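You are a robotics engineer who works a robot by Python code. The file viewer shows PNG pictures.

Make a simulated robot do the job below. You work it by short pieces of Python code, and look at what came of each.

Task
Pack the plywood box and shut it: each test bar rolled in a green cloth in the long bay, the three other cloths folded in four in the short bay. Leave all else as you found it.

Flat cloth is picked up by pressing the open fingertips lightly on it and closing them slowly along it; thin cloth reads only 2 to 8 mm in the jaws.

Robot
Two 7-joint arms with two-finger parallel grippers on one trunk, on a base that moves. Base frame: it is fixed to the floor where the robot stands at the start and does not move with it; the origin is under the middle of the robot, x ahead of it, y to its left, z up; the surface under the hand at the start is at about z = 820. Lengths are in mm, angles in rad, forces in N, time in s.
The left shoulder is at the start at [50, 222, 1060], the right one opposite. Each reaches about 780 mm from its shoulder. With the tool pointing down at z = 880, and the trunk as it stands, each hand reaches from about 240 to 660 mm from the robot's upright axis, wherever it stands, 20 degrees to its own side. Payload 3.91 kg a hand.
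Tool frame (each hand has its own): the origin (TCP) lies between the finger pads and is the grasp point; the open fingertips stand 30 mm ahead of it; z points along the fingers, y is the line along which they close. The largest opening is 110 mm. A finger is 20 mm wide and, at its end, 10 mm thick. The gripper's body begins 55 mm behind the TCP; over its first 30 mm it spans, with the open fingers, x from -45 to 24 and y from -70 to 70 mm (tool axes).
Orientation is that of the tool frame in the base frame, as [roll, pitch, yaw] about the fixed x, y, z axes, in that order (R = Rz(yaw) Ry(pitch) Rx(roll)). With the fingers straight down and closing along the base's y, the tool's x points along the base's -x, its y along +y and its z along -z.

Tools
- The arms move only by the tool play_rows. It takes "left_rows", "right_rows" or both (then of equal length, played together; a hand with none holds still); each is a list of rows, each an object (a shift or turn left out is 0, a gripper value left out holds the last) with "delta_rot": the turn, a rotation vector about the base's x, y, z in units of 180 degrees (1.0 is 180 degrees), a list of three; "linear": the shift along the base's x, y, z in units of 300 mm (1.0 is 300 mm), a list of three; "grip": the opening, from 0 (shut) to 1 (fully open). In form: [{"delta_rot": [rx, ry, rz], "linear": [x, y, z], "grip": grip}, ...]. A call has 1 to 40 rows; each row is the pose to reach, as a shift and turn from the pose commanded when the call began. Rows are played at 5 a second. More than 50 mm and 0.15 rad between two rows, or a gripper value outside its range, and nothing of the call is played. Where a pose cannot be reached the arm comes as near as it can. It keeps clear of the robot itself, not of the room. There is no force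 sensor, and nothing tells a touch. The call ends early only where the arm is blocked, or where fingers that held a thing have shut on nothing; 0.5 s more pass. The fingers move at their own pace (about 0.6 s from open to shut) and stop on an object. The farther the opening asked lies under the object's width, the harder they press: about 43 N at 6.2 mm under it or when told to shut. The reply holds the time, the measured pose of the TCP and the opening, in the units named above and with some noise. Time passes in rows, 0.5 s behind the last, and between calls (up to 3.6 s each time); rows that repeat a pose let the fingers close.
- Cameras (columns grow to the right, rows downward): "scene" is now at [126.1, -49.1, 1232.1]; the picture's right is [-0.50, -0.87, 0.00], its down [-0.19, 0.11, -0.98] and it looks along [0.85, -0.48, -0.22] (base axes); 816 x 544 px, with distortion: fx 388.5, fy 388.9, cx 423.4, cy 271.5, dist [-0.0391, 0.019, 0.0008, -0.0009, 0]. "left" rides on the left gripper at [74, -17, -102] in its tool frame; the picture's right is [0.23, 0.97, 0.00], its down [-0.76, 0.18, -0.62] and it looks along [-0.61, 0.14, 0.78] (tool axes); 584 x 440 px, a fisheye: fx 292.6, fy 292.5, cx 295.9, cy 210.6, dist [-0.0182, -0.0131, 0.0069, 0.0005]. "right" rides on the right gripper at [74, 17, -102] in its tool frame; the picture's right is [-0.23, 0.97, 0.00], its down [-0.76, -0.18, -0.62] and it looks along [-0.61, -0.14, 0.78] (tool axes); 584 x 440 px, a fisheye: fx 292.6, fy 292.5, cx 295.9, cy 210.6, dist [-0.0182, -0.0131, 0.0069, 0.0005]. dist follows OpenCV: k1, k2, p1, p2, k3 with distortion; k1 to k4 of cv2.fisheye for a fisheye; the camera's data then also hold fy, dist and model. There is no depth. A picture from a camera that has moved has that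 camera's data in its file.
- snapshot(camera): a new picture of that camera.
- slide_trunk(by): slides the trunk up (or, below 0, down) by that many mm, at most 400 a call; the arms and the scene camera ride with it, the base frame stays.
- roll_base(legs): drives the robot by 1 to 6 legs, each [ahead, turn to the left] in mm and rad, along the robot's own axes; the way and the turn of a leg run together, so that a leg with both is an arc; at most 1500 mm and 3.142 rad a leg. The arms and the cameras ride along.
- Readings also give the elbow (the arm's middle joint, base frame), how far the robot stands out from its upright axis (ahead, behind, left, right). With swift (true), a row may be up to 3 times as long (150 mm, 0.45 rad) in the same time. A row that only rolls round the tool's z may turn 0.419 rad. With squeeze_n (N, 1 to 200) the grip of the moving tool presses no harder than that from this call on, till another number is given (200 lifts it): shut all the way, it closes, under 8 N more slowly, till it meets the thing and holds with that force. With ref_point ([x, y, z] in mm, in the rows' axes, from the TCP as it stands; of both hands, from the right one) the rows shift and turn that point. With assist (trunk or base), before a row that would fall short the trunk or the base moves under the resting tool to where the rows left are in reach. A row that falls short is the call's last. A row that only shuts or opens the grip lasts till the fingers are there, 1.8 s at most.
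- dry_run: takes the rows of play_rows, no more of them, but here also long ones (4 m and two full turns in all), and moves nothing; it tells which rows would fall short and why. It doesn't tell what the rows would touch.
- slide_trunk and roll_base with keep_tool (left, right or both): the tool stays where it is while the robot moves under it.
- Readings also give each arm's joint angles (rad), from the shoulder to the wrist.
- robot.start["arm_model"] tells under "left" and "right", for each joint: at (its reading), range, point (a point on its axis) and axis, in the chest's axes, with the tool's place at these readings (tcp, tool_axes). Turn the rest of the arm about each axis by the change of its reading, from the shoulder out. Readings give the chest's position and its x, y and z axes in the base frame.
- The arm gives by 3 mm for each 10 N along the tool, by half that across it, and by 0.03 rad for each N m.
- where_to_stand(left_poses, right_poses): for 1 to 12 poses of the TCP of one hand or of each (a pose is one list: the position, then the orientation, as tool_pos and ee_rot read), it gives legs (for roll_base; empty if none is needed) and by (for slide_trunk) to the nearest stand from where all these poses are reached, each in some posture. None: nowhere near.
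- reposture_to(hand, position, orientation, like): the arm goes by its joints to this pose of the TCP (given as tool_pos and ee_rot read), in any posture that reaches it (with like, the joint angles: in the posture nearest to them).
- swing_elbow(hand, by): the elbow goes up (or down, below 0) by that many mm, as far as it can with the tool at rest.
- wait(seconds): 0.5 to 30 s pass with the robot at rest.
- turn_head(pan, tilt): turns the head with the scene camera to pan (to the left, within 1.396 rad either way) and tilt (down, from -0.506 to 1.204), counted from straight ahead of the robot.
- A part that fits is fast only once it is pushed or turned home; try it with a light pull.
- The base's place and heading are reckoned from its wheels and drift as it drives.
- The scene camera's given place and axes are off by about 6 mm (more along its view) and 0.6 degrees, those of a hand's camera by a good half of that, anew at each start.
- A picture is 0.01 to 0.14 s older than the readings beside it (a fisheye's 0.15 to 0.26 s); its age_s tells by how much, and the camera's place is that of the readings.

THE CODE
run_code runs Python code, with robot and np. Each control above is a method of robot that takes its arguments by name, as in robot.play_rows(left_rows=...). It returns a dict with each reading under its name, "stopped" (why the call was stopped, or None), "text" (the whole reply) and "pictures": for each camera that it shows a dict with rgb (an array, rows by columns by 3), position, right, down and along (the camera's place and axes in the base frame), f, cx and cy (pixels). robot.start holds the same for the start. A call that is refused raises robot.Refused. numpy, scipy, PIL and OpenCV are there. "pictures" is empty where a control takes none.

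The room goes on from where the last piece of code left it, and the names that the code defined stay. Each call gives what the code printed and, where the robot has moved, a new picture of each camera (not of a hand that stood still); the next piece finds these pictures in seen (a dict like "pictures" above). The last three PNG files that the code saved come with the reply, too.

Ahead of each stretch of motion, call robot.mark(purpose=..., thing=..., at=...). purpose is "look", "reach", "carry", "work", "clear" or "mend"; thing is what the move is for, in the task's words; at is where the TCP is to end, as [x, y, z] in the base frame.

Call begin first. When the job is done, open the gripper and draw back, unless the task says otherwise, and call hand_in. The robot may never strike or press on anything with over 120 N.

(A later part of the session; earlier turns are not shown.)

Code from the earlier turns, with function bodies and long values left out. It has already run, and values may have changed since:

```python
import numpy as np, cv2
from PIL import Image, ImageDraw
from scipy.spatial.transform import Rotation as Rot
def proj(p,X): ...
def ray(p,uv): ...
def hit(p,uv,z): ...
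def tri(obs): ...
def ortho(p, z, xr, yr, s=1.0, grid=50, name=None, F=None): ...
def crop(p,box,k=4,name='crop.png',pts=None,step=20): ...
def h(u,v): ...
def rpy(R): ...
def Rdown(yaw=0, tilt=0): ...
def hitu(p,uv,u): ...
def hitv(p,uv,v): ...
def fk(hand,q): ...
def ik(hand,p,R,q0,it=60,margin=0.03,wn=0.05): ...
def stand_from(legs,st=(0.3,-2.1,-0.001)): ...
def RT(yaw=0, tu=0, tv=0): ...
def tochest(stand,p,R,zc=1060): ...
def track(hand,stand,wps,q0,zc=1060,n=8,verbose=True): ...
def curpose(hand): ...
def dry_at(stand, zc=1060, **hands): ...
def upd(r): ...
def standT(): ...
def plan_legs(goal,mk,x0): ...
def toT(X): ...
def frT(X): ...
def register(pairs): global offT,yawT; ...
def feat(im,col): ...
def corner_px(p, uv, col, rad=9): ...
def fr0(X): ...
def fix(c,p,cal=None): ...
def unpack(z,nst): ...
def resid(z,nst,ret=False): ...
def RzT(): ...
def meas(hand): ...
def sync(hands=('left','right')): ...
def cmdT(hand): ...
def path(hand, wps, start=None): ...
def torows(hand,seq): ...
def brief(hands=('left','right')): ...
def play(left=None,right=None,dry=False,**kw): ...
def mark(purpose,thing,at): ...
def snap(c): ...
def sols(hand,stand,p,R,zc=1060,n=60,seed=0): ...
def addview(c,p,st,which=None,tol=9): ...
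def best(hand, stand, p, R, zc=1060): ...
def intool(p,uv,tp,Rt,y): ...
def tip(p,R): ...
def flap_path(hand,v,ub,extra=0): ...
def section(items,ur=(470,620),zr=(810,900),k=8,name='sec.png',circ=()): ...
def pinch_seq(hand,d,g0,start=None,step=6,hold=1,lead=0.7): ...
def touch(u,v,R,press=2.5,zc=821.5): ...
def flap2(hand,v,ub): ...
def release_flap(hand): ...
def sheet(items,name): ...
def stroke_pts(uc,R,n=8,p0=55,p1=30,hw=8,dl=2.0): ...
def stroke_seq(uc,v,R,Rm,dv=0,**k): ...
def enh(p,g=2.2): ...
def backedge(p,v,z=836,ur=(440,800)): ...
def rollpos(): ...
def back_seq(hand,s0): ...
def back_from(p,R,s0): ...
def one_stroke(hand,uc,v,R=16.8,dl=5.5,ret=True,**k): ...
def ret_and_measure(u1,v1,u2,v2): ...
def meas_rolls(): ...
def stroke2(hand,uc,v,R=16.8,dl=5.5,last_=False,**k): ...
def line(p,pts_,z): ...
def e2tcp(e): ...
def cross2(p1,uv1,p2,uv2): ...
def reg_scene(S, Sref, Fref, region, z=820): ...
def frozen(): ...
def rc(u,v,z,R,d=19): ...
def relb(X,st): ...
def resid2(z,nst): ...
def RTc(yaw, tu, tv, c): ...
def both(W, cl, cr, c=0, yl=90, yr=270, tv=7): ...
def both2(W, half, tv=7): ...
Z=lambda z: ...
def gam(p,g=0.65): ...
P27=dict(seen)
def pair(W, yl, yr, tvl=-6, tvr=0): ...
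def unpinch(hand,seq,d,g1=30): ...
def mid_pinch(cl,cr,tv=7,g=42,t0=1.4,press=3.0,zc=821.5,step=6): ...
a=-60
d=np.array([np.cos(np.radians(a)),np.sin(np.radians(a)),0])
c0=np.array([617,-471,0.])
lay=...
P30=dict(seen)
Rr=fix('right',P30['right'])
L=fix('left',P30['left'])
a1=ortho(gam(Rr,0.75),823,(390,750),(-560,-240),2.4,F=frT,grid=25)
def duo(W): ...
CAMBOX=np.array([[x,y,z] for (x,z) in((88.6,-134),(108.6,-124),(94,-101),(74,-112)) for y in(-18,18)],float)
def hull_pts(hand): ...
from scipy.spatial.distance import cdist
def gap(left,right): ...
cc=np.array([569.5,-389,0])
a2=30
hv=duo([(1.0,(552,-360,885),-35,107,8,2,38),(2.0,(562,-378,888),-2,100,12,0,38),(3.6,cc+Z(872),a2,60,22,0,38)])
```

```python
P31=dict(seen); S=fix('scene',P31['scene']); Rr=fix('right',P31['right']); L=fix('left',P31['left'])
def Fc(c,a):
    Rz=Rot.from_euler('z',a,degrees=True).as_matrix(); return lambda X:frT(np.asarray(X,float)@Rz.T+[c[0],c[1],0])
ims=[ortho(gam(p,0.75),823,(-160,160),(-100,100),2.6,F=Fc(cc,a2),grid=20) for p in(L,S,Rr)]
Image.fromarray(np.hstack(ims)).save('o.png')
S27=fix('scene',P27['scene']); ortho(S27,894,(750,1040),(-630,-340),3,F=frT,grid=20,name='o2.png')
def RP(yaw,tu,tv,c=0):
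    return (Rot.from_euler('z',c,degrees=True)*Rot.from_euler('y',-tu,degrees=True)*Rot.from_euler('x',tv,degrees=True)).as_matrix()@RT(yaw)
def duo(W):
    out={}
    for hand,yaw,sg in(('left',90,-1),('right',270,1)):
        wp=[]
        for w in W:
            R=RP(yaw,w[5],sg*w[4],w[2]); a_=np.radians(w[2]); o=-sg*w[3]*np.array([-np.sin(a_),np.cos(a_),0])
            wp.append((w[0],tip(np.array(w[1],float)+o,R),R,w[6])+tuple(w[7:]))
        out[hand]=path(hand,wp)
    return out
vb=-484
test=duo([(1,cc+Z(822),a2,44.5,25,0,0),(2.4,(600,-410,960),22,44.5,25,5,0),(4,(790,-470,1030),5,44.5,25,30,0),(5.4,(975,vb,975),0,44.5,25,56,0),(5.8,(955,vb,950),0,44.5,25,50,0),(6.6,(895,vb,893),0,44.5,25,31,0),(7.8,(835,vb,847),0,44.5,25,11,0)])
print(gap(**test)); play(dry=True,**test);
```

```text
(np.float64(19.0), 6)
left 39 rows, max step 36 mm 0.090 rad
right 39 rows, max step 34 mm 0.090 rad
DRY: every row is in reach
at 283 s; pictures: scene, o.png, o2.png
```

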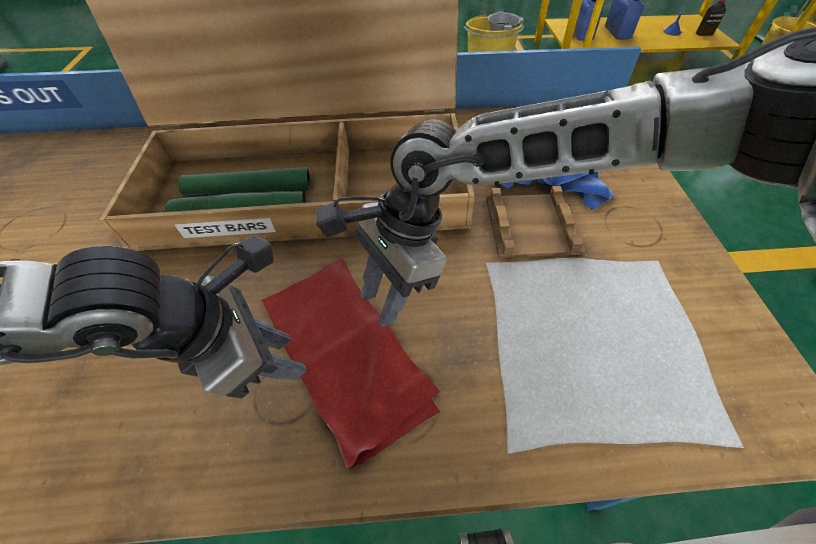

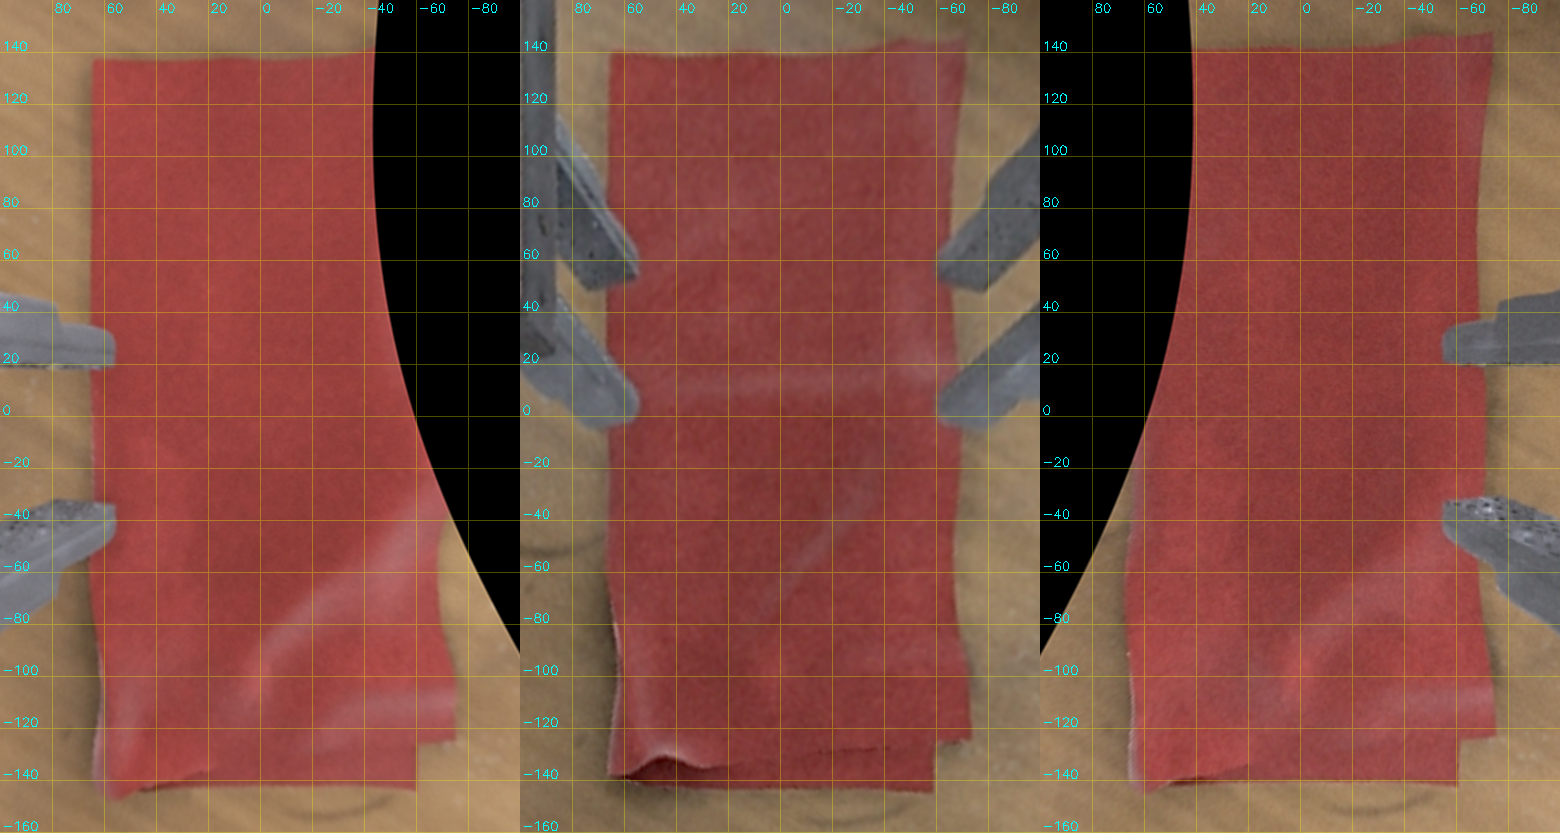

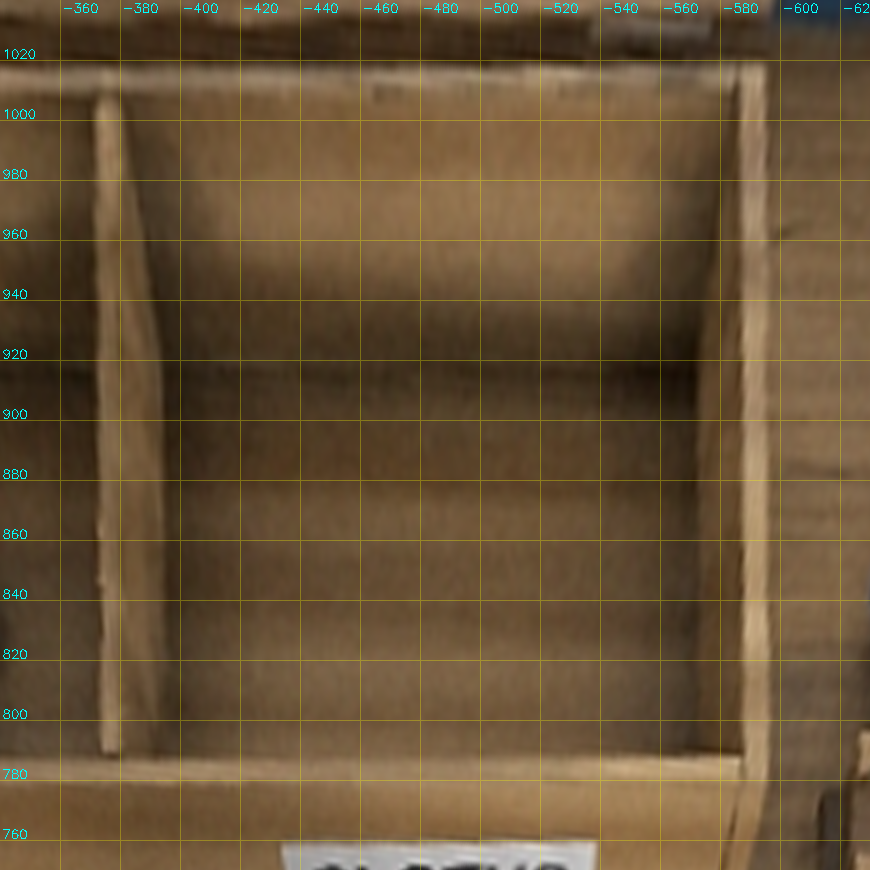

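```python
def duo_pinch(cc,a2,half=44.5,lean=25,g=38,zc=822.3,press=3.2,t0=0.8):
    zt_=zc+10*np.sin(np.radians(lean))-press
    W=duo([(t0,cc+Z(zt_+18),a2,half,lean,0,g),(t0+0.6,cc+Z(zt_),a2,half,lean,0,g)])
    for hand in W: W[hand]+=[W[hand][-1]]+pinch_seq(hand,[0,0,0],g,start=W[hand][-1][:2],step=6.4)
    print('gap',gap(**W)); return W
cc2=cc+Rot.from_euler('z',a2,degrees=True).apply([0,1,0])
W=duo_pinch(cc2,a2)
mark('reach','red cloth',W['left'][-1][0])
r=play(**W)
```

```text
gap (np.float64(22.3), 3)
!! None {"left joints allow a turn about the tool's z of": [3.84, -3.84], "right joints allow a turn about the tool's z of": [4.538, -1.92]}
left T [ 540.4 -339.6  853.4] off [ 0.  -1.   2.9] rot 0.007 open 3.4 q [1.126, 0.97, -1.77, 2.187, -2.258, 0.85, 0.309] elbow [ 407.9  -11.6 1118. ]
right T [ 597.5 -436.5  854.6] off [-0.1  1.1  4.1] rot 0.007 open 3.6 q [1.337, 0.321, -1.845, 1.524, -1.401, 0.934, -0.974] elbow [ 550.  -761.8 1129. ]
t 292.2 chest z 1201.0 stand [ 208.5 -474.5    2.1]
at 292 s; pictures: scene, right, left
```

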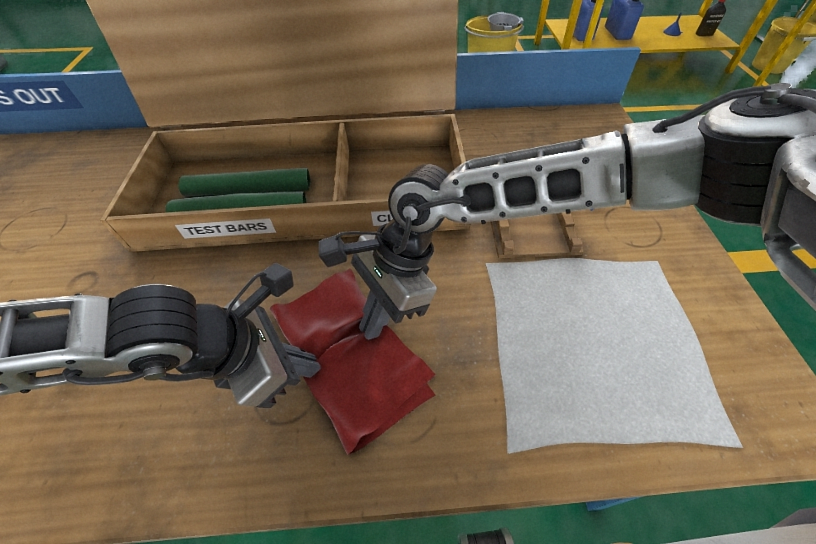

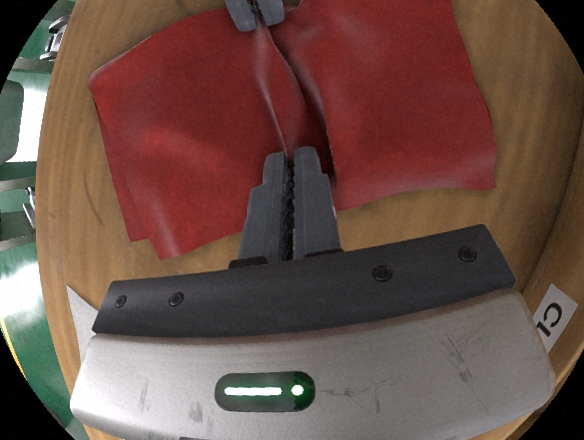

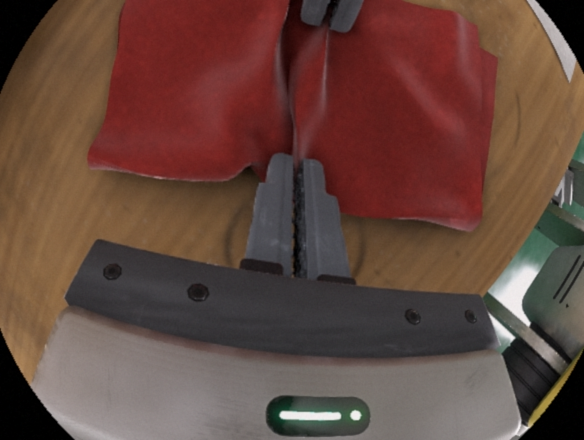

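```python
P32=dict(seen)
W=duo([(0.9,cc2+Z(880),a2,44.5,25,0,0),(2.2,(610,-420,970),20,44.5,25,4,0)])
mark('work','red cloth',W['left'][-1][0])
r=play(**W)
```

```text
!! None {"left joints allow a turn about the tool's z of": [2.967, -2.967], "right joints allow a turn about the tool's z of": [4.363, -2.269]}
left T [ 589.3 -367.2  997. ] off [ 0.6 -0.3 -0.1] rot 0.007 open 3.4 q [1.499, 0.888, -1.606, 2.192, -1.751, 1.087, 0.051] elbow [ 447.2  -26.3 1184. ]
right T [ 627.6 -474.   997.1] off [-0.2  0.4 -0. ] rot 0.005 open 3.6 q [1.621, 0.529, -1.733, 1.765, -1.314, 1.051, -0.745] elbow [ 539.6 -819.5 1210. ]
t 295.1 chest z 1199.4 stand [ 208.5 -474.5    2.1]
at 295 s; pictures: scene, right, left
```

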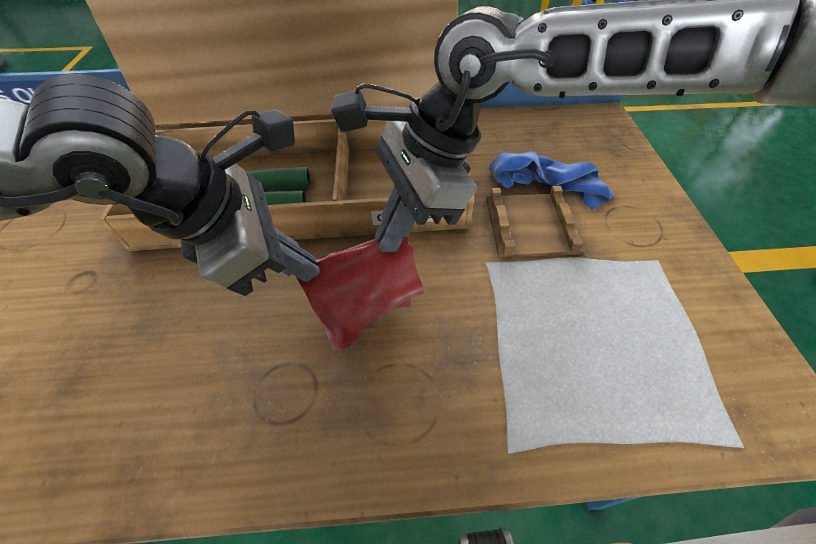

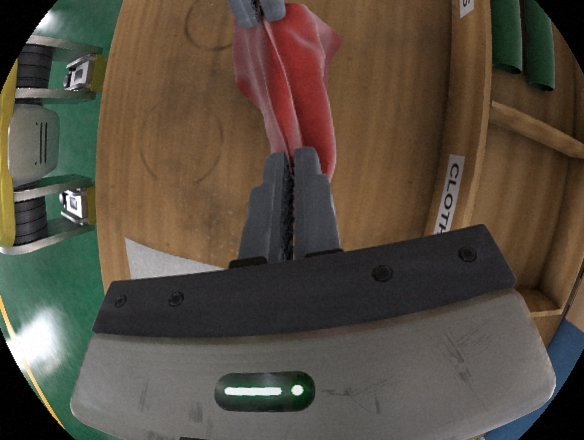

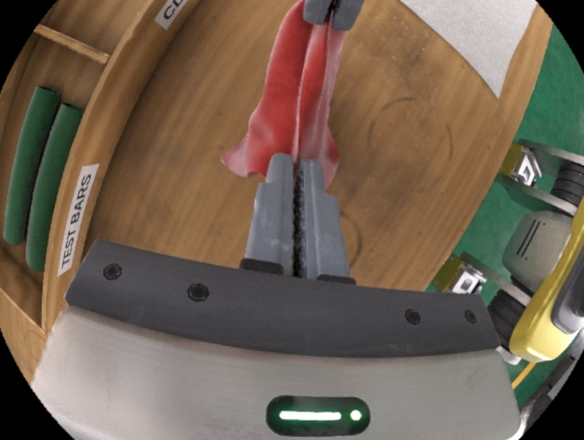

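```python
P33=dict(seen); S=snap('scene');L=snap('left');Rr=snap('right')
crop(gam(S),(280,225,440,365),7,'c1.png',step=10); sheet([(gam(L),(210,0,360,200),5),(gam(Rr),(210,0,360,200),5)],'c2.png')
```

```text
at 296 s; pictures: c1.png, c2.png
```

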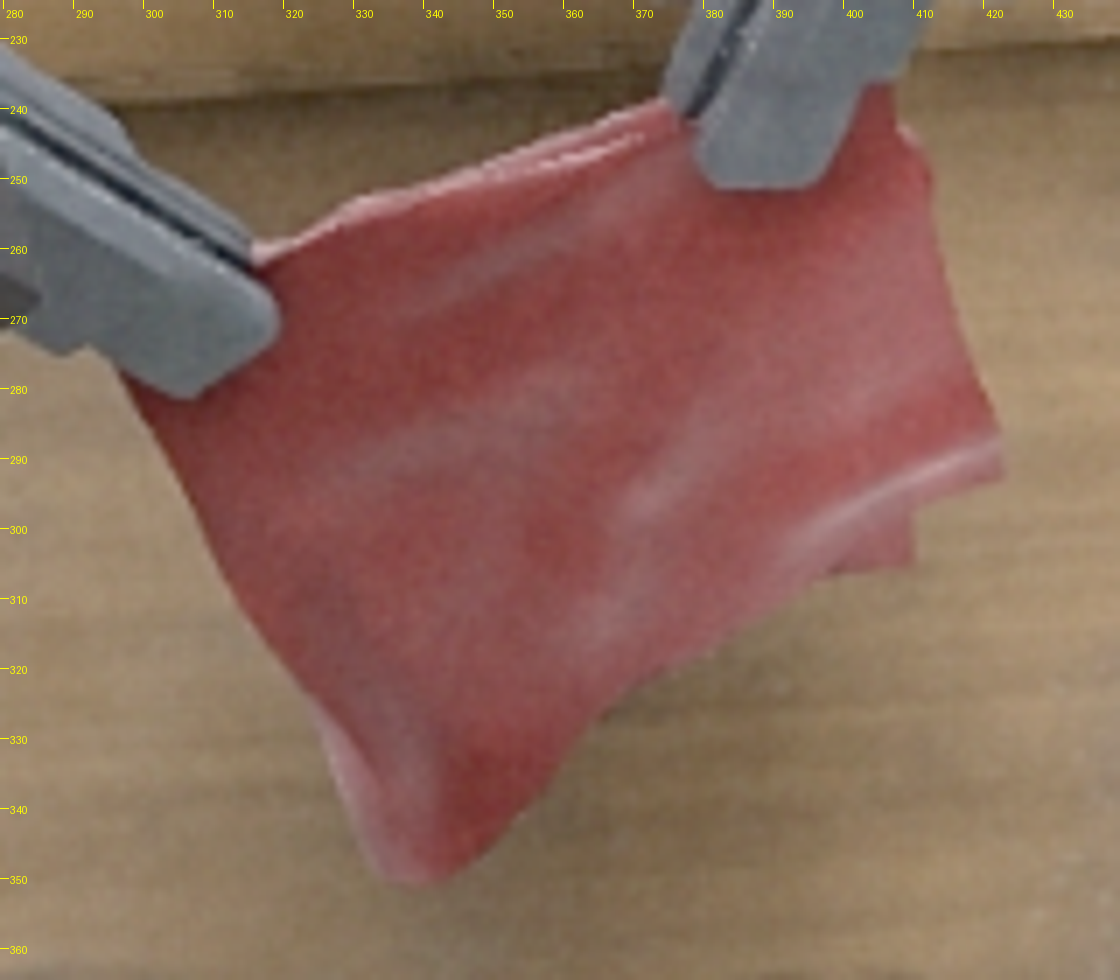

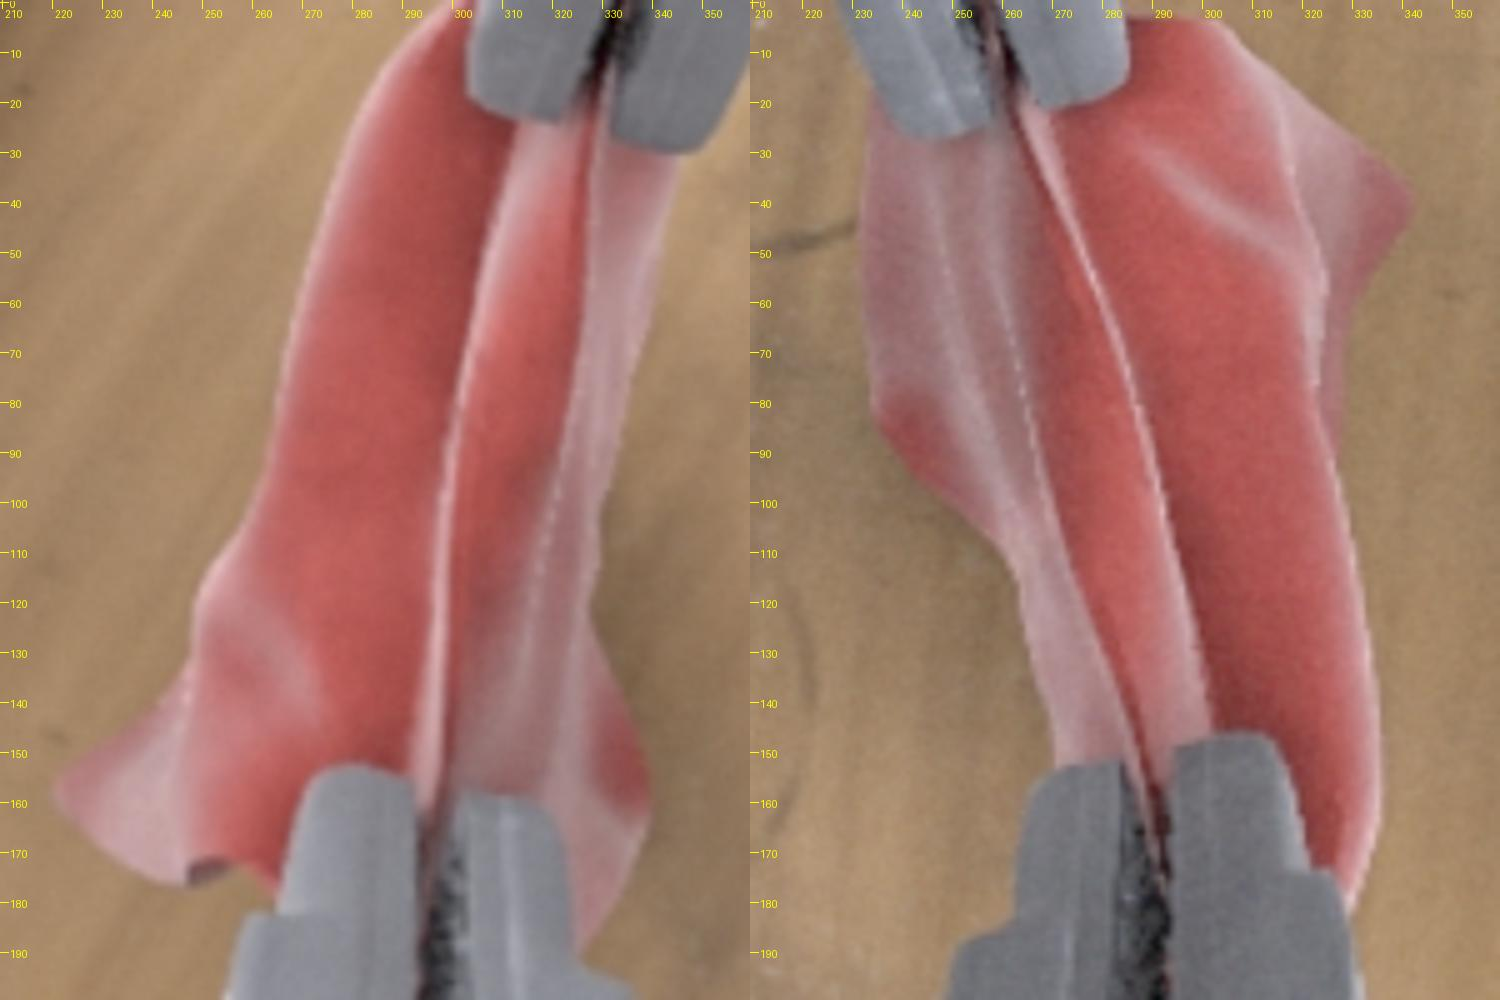

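```python
vb=-483.5
W=duo([(1.4,(780,-470,1032),5,44.5,25,28,0),(2.8,(975,vb,978),0,44.5,25,56,0),(3.2,(958,vb,952),0,44.5,25,51,0),(4.0,(897,vb,894),0,44.5,25,32,0),(5.2,(836,vb,848),0,44.5,25,11,0)])
print(gap(**W))
mark('carry','red cloth',W['left'][-1][0])
r=play(**W)
```

```text
(np.float64(21.9), 2)
!! None {"left joints allow a turn about the tool's z of": [1.571, -4.363], "right joints allow a turn about the tool's z of": [4.363, -1.745]}
left T [ 830.5 -427.2  874.6] off [-0.3 -0.8 -0.1] rot 0.007 open 2.0 q [1.253, 0.068, -1.443, 0.55, -1.459, 1.014, -1.306] elbow [ 536.  -240.9 1109. ]
right T [ 830.3 -540.2  875.1] off [-0.5  0.4  0.4] rot 0.006 open 3.4 q [1.304, 0.284, -1.625, 0.785, -1.323, 0.929, -1.211] elbow [ 551.5 -750.2 1123. ]
t 301.7 chest z 1200.2 stand [ 208.5 -474.5    2.1]
at 302 s; pictures: scene, right, left
```

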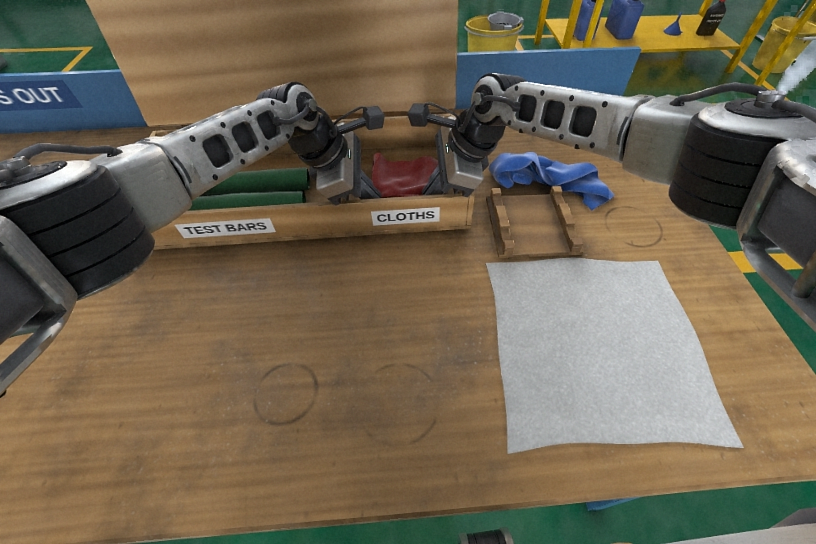

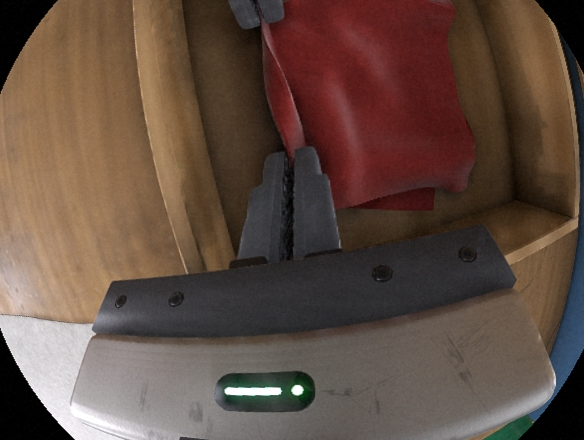

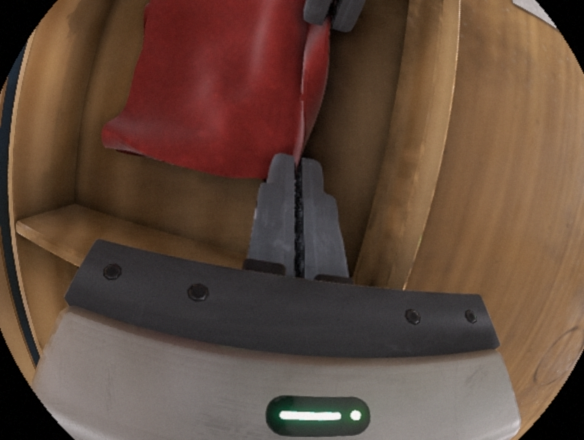

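```python
W=duo([(0.2,(836,vb,848),0,44.5,25,11,12,'stop'),(0.6,(828,vb,849),0,44.5,25,10,24),(1.0,(826,vb,866),0,46,25,10,24),(1.8,(822,vb,935),0,60,22,10,30)])
mark('clear','red cloth',W['left'][-1][0])
r=play(**W)
S=snap('scene');L=snap('left');Rr=snap('right')
ims=[ortho(gam(p,0.6),835,(790,1010),(-590,-380),2.4,F=frT,grid=20) for p in(L,S,Rr)]
Image.fromarray(np.hstack(ims)).save('o.png')
```

```text
!! None {"left joints allow a turn about the tool's z of": [1.92, -4.014], "right joints allow a turn about the tool's z of": [4.363, -1.92]}
left T [ 817.  -411.7  962.4] off [-0.2  0.6  0. ] rot 0.007 open 30.0 q [1.41, 0.241, -1.471, 0.897, -1.491, 1.166, -1.047] elbow [ 540.8 -189.6 1153. ]
right T [ 817.  -554.7  962.6] off [-0.2 -0.   0.2] rot 0.005 open 29.4 q [1.511, 0.419, -1.691, 1.058, -1.323, 1.049, -1.002] elbow [ 551.1 -789.2 1179. ]
t 304.3 chest z 1198.1 stand [ 208.5 -474.5    2.1]
at 304 s; pictures: scene, right, left, o.png
```

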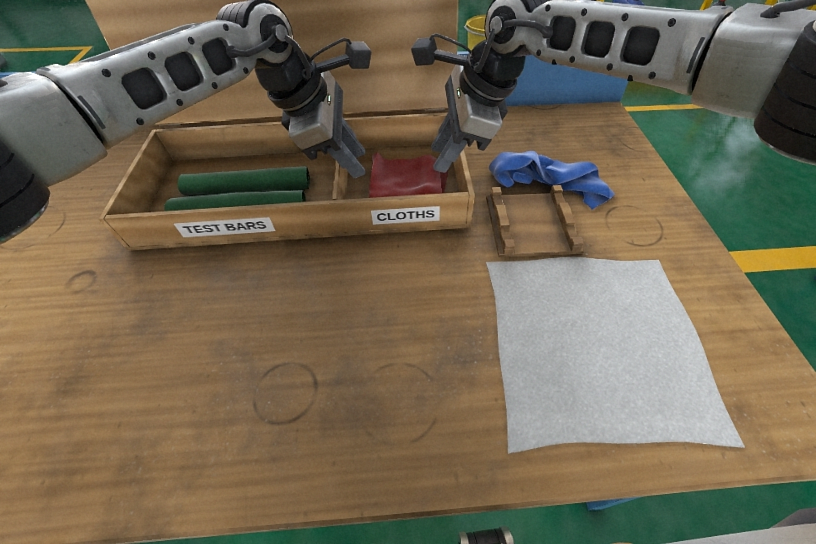

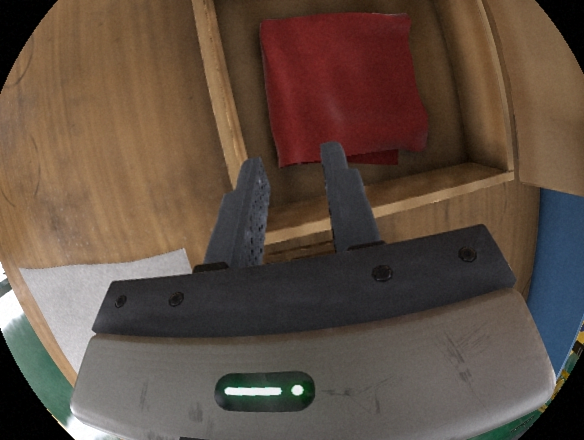

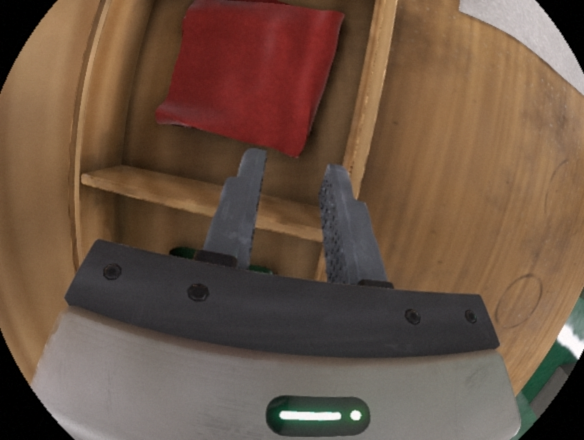

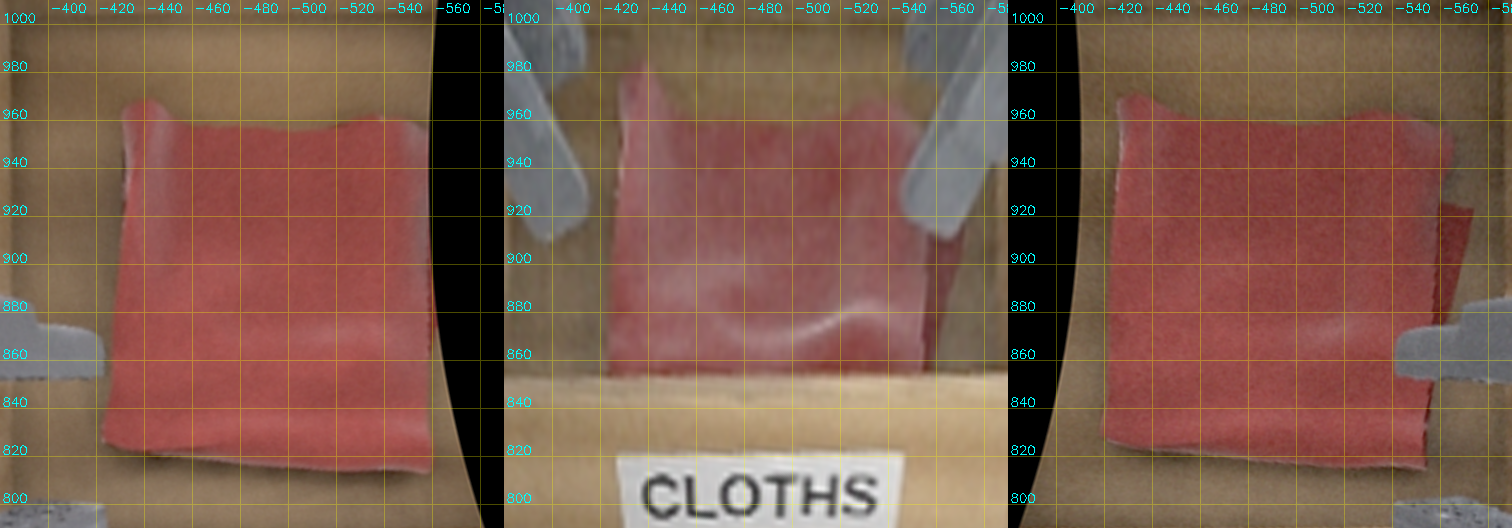

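```python
P34=dict(seen)
cw=np.array([553,-744,0]); aw=-4.3; zt_=821.5+1.2-3.0
W=duo([(1.0,(745,-530,940),-1,85,14,6,36),(2.8,cw+Z(zt_+24),aw,105,7,0,42),(3.4,cw+Z(zt_),aw,105,7,0,42)])
for hand in W: W[hand]+=[W[hand][-1]]+pinch_seq(hand,[0,0,0],42,start=W[hand][-1][:2])
print(gap(**W))
mark('reach','white cloth',W['left'][-1][0])
r=play(**W)
```

```text
(np.float64(31.4), 2)
!! None {"left joints allow a turn about the tool's z of": [2.793, -3.491], "right joints allow a turn about the tool's z of": [4.014, -1.92]}
left T [ 561.1 -636.1  852.6] off [-0.1 -0.4  3.1] rot 0.007 open 2.2 q [1.272, -0.257, -1.806, 1.222, -1.775, 1.208, -0.155] elbow [ 525.  -336.7 1114. ]
right T [ 545.3 -851.9  852.3] off [0.4 0.5 2.8] rot 0.006 open 2.2 q [1.401, 1.48, -1.963, 1.934, -1.691, 0.988, -0.995] elbow [ 322.7 -988.9 1186. ]
t 316.2 chest z 1201.4 stand [ 208.5 -474.5    2.1]
at 316 s; pictures: scene, right, left
```

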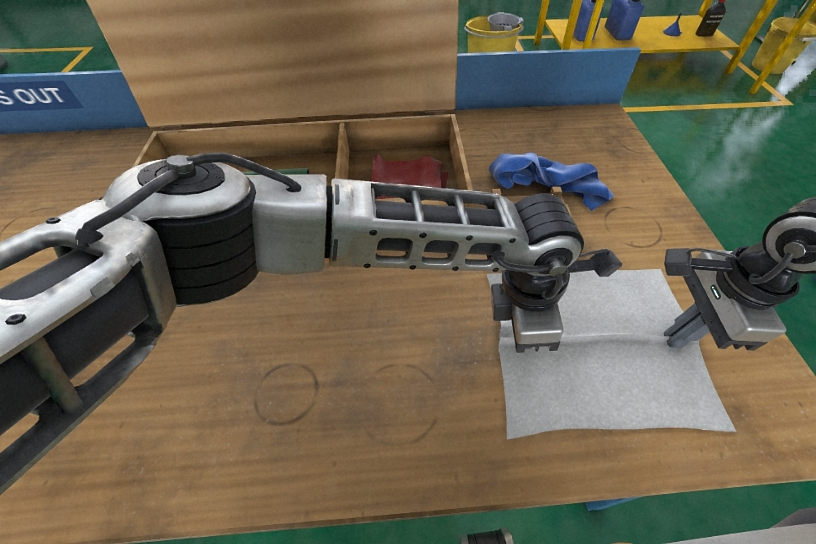

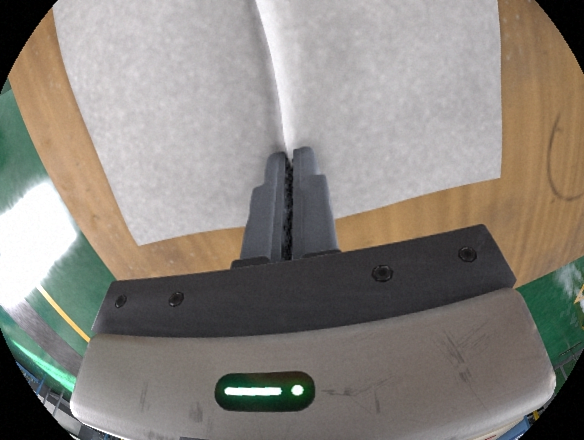

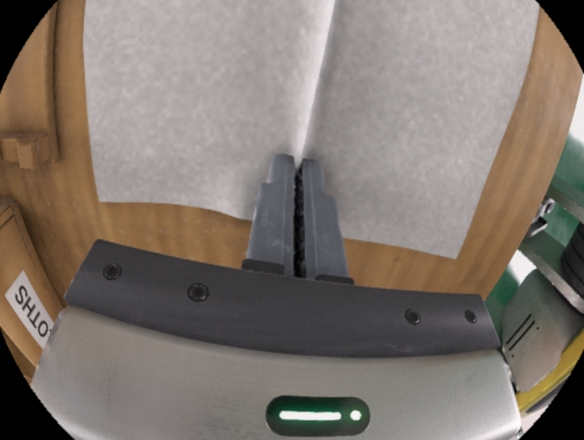

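```python
a=-60; d=np.array([np.cos(np.radians(a)),np.sin(np.radians(a)),0]); c0=np.array([617,-530,0.])
W=duo([(0.9,cw+Z(890)+[0,6,0],-8,105,7,0,0),(1.9,(580,-670,962),-28,105.5,7,0,0),(3.6,c0+Z(966),a,106,7,3,0,'stop'),(4.4,c0-26*d+Z(941),a,106,7,6,0),(5.2,c0-84*d+Z(882),a,106,7,10,0),(6.2,c0-146*d+Z(829),a,106,7,15,0,'stop')])
print(gap(**W))
mark('work','white cloth',W['left'][-1][0])
r=play(**W)
```

```text
(np.float64(29.5), 12)
!! None {"left joints allow a turn about the tool's z of": [1.222, -4.712], "right joints allow a turn about the tool's z of": [1.571, -4.887]}
left T [ 634.7 -342.   857.9] off [-0.4  0.1  0.1] rot 0.008 open 2.2 q [1.222, 0.717, -1.639, 1.717, -1.73, 1.075, -1.681] elbow [ 468.   -63.6 1117. ]
right T [ 445.3 -451.1  857.7] off [ 0.1  0.6 -0.1] rot 0.006 open 2.2 q [1.328, -0.052, -2.007, 2.025, -2.08, 1.59, 1.691] elbow [ 552.8 -652.4 1120. ]
t 322.8 chest z 1199.8 stand [ 208.5 -474.5    1.9]
at 323 s; pictures: scene, right, left
```

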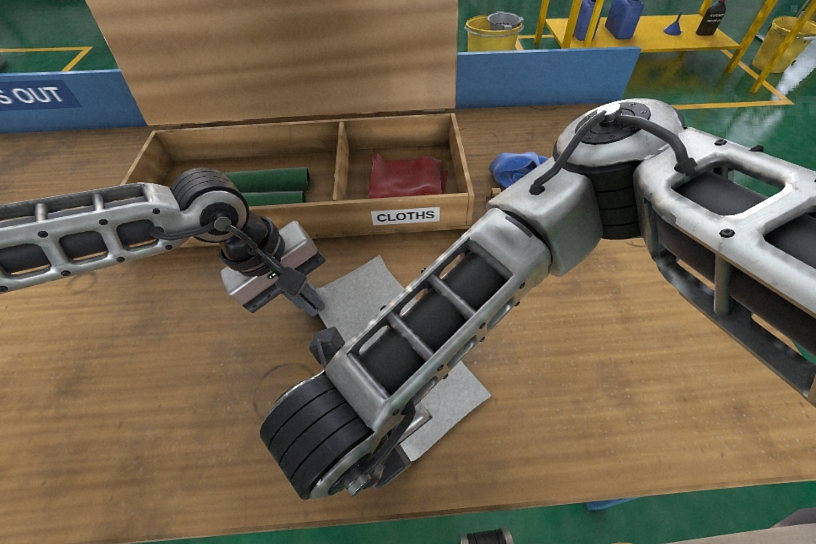

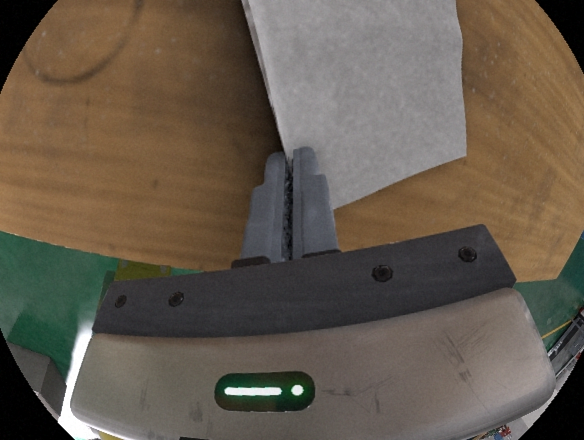

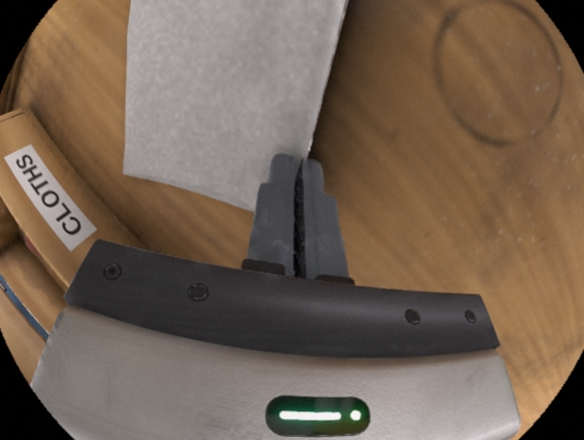

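```python
import inspect
cc=np.array([569,-448,0.]); a2=30
m=c0-146*d
W=duo([(0.2,c0-146*d+Z(829),a,106,7,15,14,'stop'),(0.6,c0-152*d+Z(833),a,106,7,15,40),(1.4,c0-146*d+Z(875),a,107,7,5,36),
       (2.4,m*0.75+cc*0.25+Z(885),-35,107,8,2,38),(3.4,m*0.4+cc*0.6+Z(888),-2,100,12,0,38),(5.0,cc+Z(872),30,60,22,0,38)])
print(gap(**W),len(W['left']))
print(play(**W,dry=True))
```

```text
(np.float64(34.0), 0) 25
left 25 rows, max step 14 mm 0.126 rad
right 25 rows, max step 18 mm 0.126 rad
DRY: every row is in reach
{'stopped': None, 'text': 'every row is in reach', 'every row is in reach': '', 'pictures': {}}
at 323 s; pictures: scene
```

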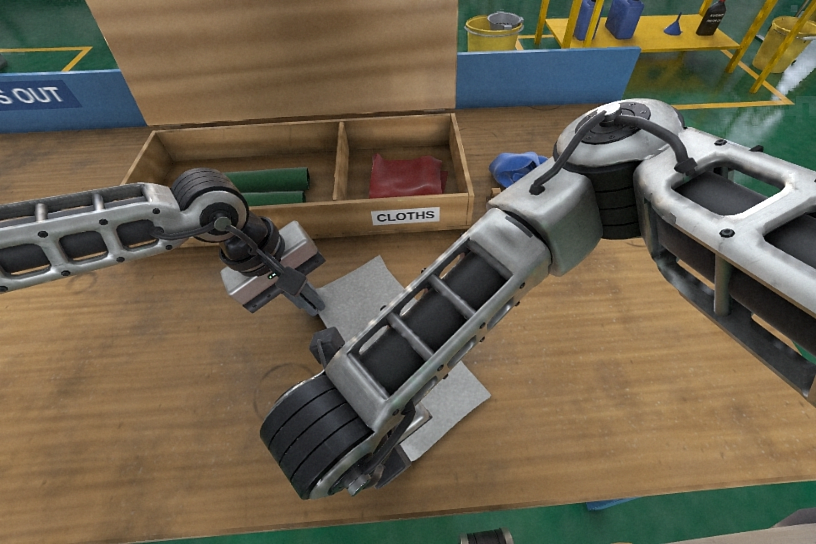

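```python
mark('clear','white cloth',m+Z(875))
play(left=W['left'][:7],right=W['right'][:7]) if False else None
mark('reach','white cloth',cc+Z(872))
r=play(**W); brief()
S=snap('scene'); L=snap('left'); Rr=snap('right')
o=[ortho(p,824,(-130,130),(-190,190),s=1.6,grid=50,F=Fc(cc,a2)) for p in (S,L,Rr)]
print([type(x) for x in o])
sheet(o,name='o.png') if False else None
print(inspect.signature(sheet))
```

```text
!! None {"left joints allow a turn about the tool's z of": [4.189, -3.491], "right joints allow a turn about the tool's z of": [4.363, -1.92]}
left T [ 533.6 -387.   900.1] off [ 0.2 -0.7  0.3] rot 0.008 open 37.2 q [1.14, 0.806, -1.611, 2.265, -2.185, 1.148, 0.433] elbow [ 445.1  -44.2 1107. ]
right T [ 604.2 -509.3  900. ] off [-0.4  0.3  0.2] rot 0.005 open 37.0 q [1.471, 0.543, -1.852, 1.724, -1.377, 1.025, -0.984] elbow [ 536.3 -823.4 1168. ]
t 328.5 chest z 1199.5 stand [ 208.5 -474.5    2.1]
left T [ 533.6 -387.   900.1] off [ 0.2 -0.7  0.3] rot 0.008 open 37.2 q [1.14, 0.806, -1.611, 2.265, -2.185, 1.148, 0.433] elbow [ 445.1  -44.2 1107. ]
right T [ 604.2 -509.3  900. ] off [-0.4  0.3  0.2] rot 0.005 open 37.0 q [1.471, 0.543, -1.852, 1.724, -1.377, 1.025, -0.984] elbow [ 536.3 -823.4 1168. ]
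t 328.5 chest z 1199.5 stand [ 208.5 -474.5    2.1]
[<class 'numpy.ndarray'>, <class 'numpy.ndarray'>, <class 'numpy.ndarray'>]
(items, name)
at 328 s; pictures: scene, right, left
```

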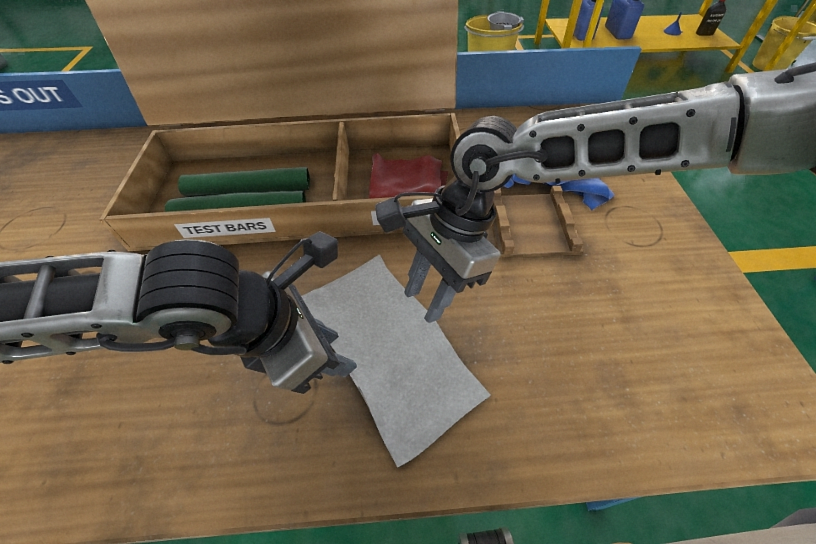

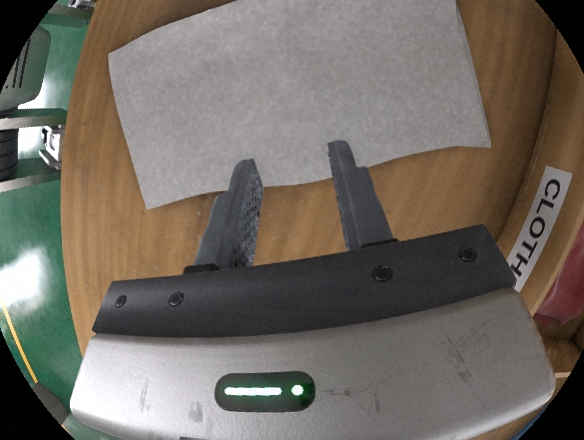

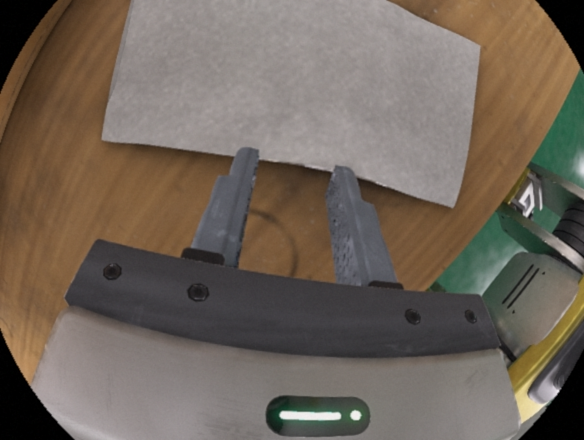

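```python
from PIL import Image
o=[ortho(p,824,(-170,170),(-110,110),s=2,grid=50,F=Fc(cc,a2)) for p in (S,L,Rr)]
Image.fromarray(np.hstack(o)).save('o.png')
```

```text
at 328 s; pictures: o.png
```

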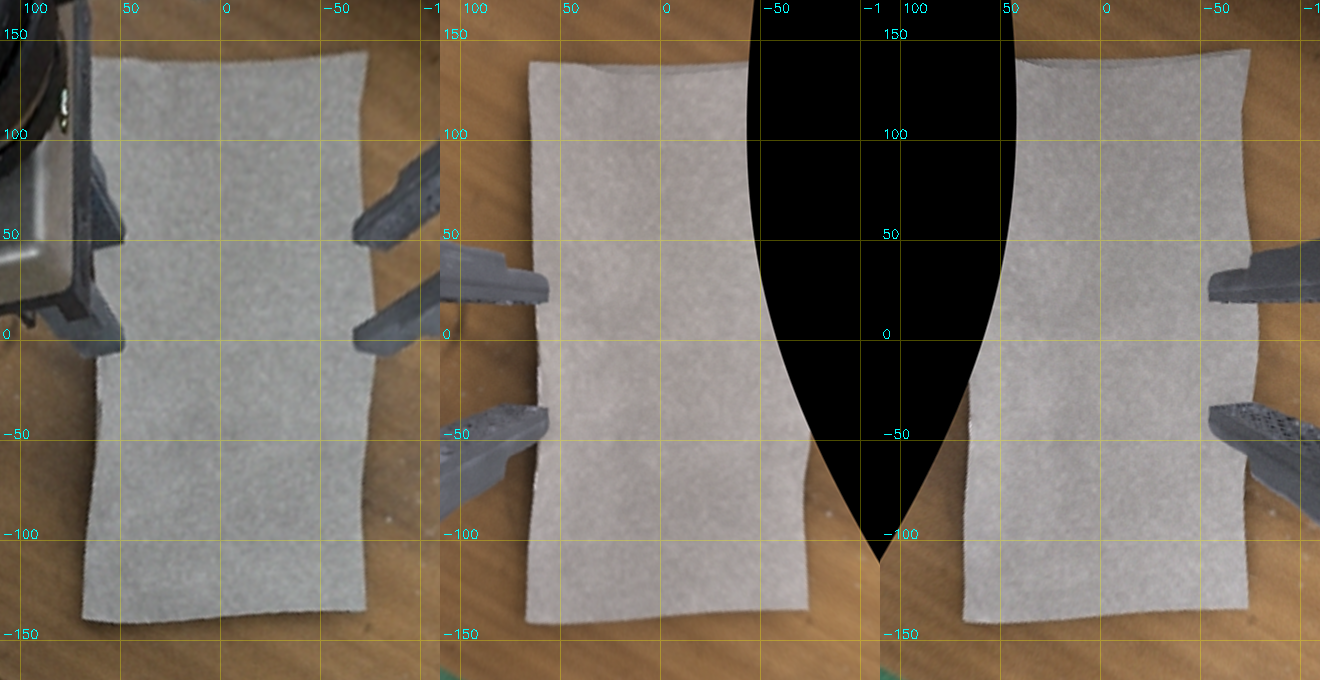

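```python
Rz=lambda a_:Rot.from_euler('z',a_,degrees=True).as_matrix()
cc2=cc+Rz(30)@np.array([1.5,-6,0]); a2=31
W=duo_pinch(cc2,a2)
mark('reach','white cloth',cc2+Z(850))
r=play(**W)
```

```text
gap (np.float64(22.3), 3)
!! None {"left joints allow a turn about the tool's z of": [4.363, -3.491], "right joints allow a turn about the tool's z of": [4.538, -1.92]}
left T [ 543.8 -404.7  853.5] off [-0.1 -1.2  3. ] rot 0.008 open 2.0 q [1.016, 0.747, -1.641, 2.14, -2.349, 1.023, 0.445] elbow [ 441.9  -57.2 1077. ]
right T [ 602.8 -500.9  853.9] off [0.1 0.5 3.4] rot 0.008 open 3.9 q [1.361, 0.501, -1.874, 1.616, -1.365, 0.935, -1.103] elbow [ 536.1 -813.2 1139. ]
t 337.5 chest z 1200.4 stand [ 208.5 -474.5    2.1]
at 338 s; pictures: scene, right, left
```

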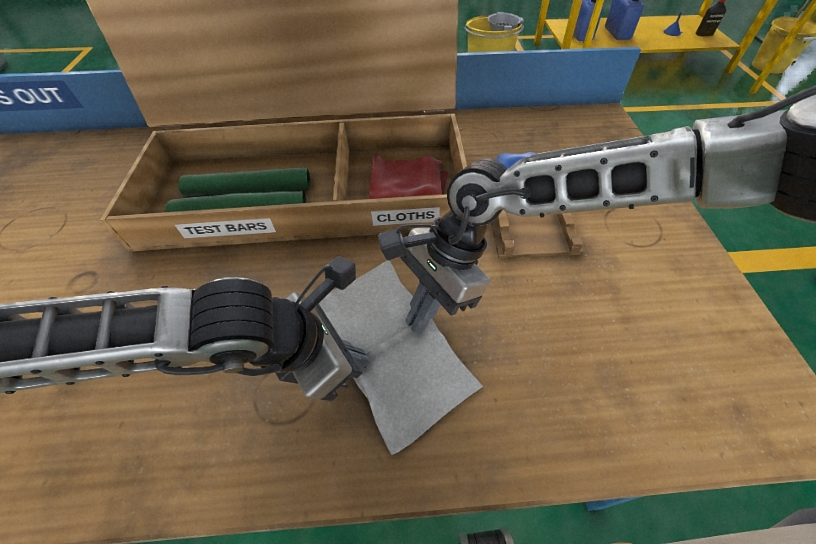

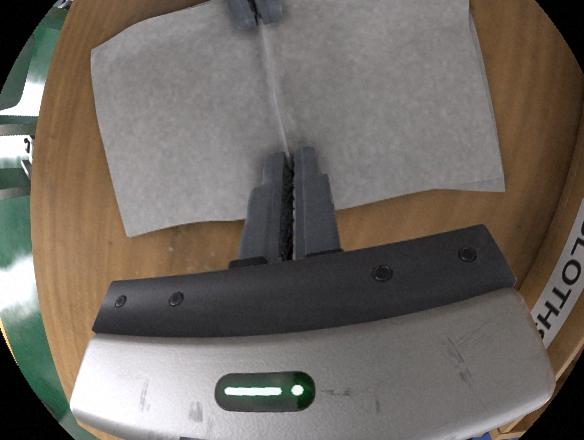

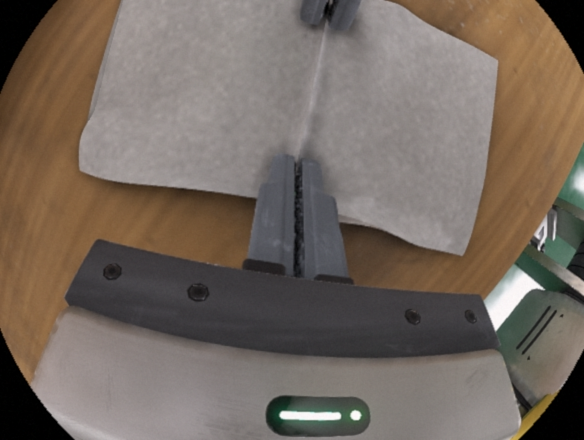

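```python
S=snap('scene'); L=snap('left'); Rr=snap('right'); brief()
o=[ortho(p,824,(-170,170),(-110,110),s=2,grid=50,F=Fc(cc,30)) for p in (S,L,Rr)]
Image.fromarray(np.hstack(o)).save('o.png')
```

```text
left T [ 543.8 -404.7  853.5] off [-0.1 -1.2  3. ] rot 0.008 open 2.0 q [1.016, 0.747, -1.641, 2.14, -2.349, 1.023, 0.445] elbow [ 441.9  -57.2 1077. ]
right T [ 602.8 -500.9  853.9] off [0.1 0.5 3.4] rot 0.008 open 3.9 q [1.361, 0.501, -1.874, 1.616, -1.365, 0.935, -1.103] elbow [ 536.1 -813.2 1139. ]
t 337.5 chest z 1200.4 stand [ 208.5 -474.5    2.1]
at 338 s; pictures: o.png
```

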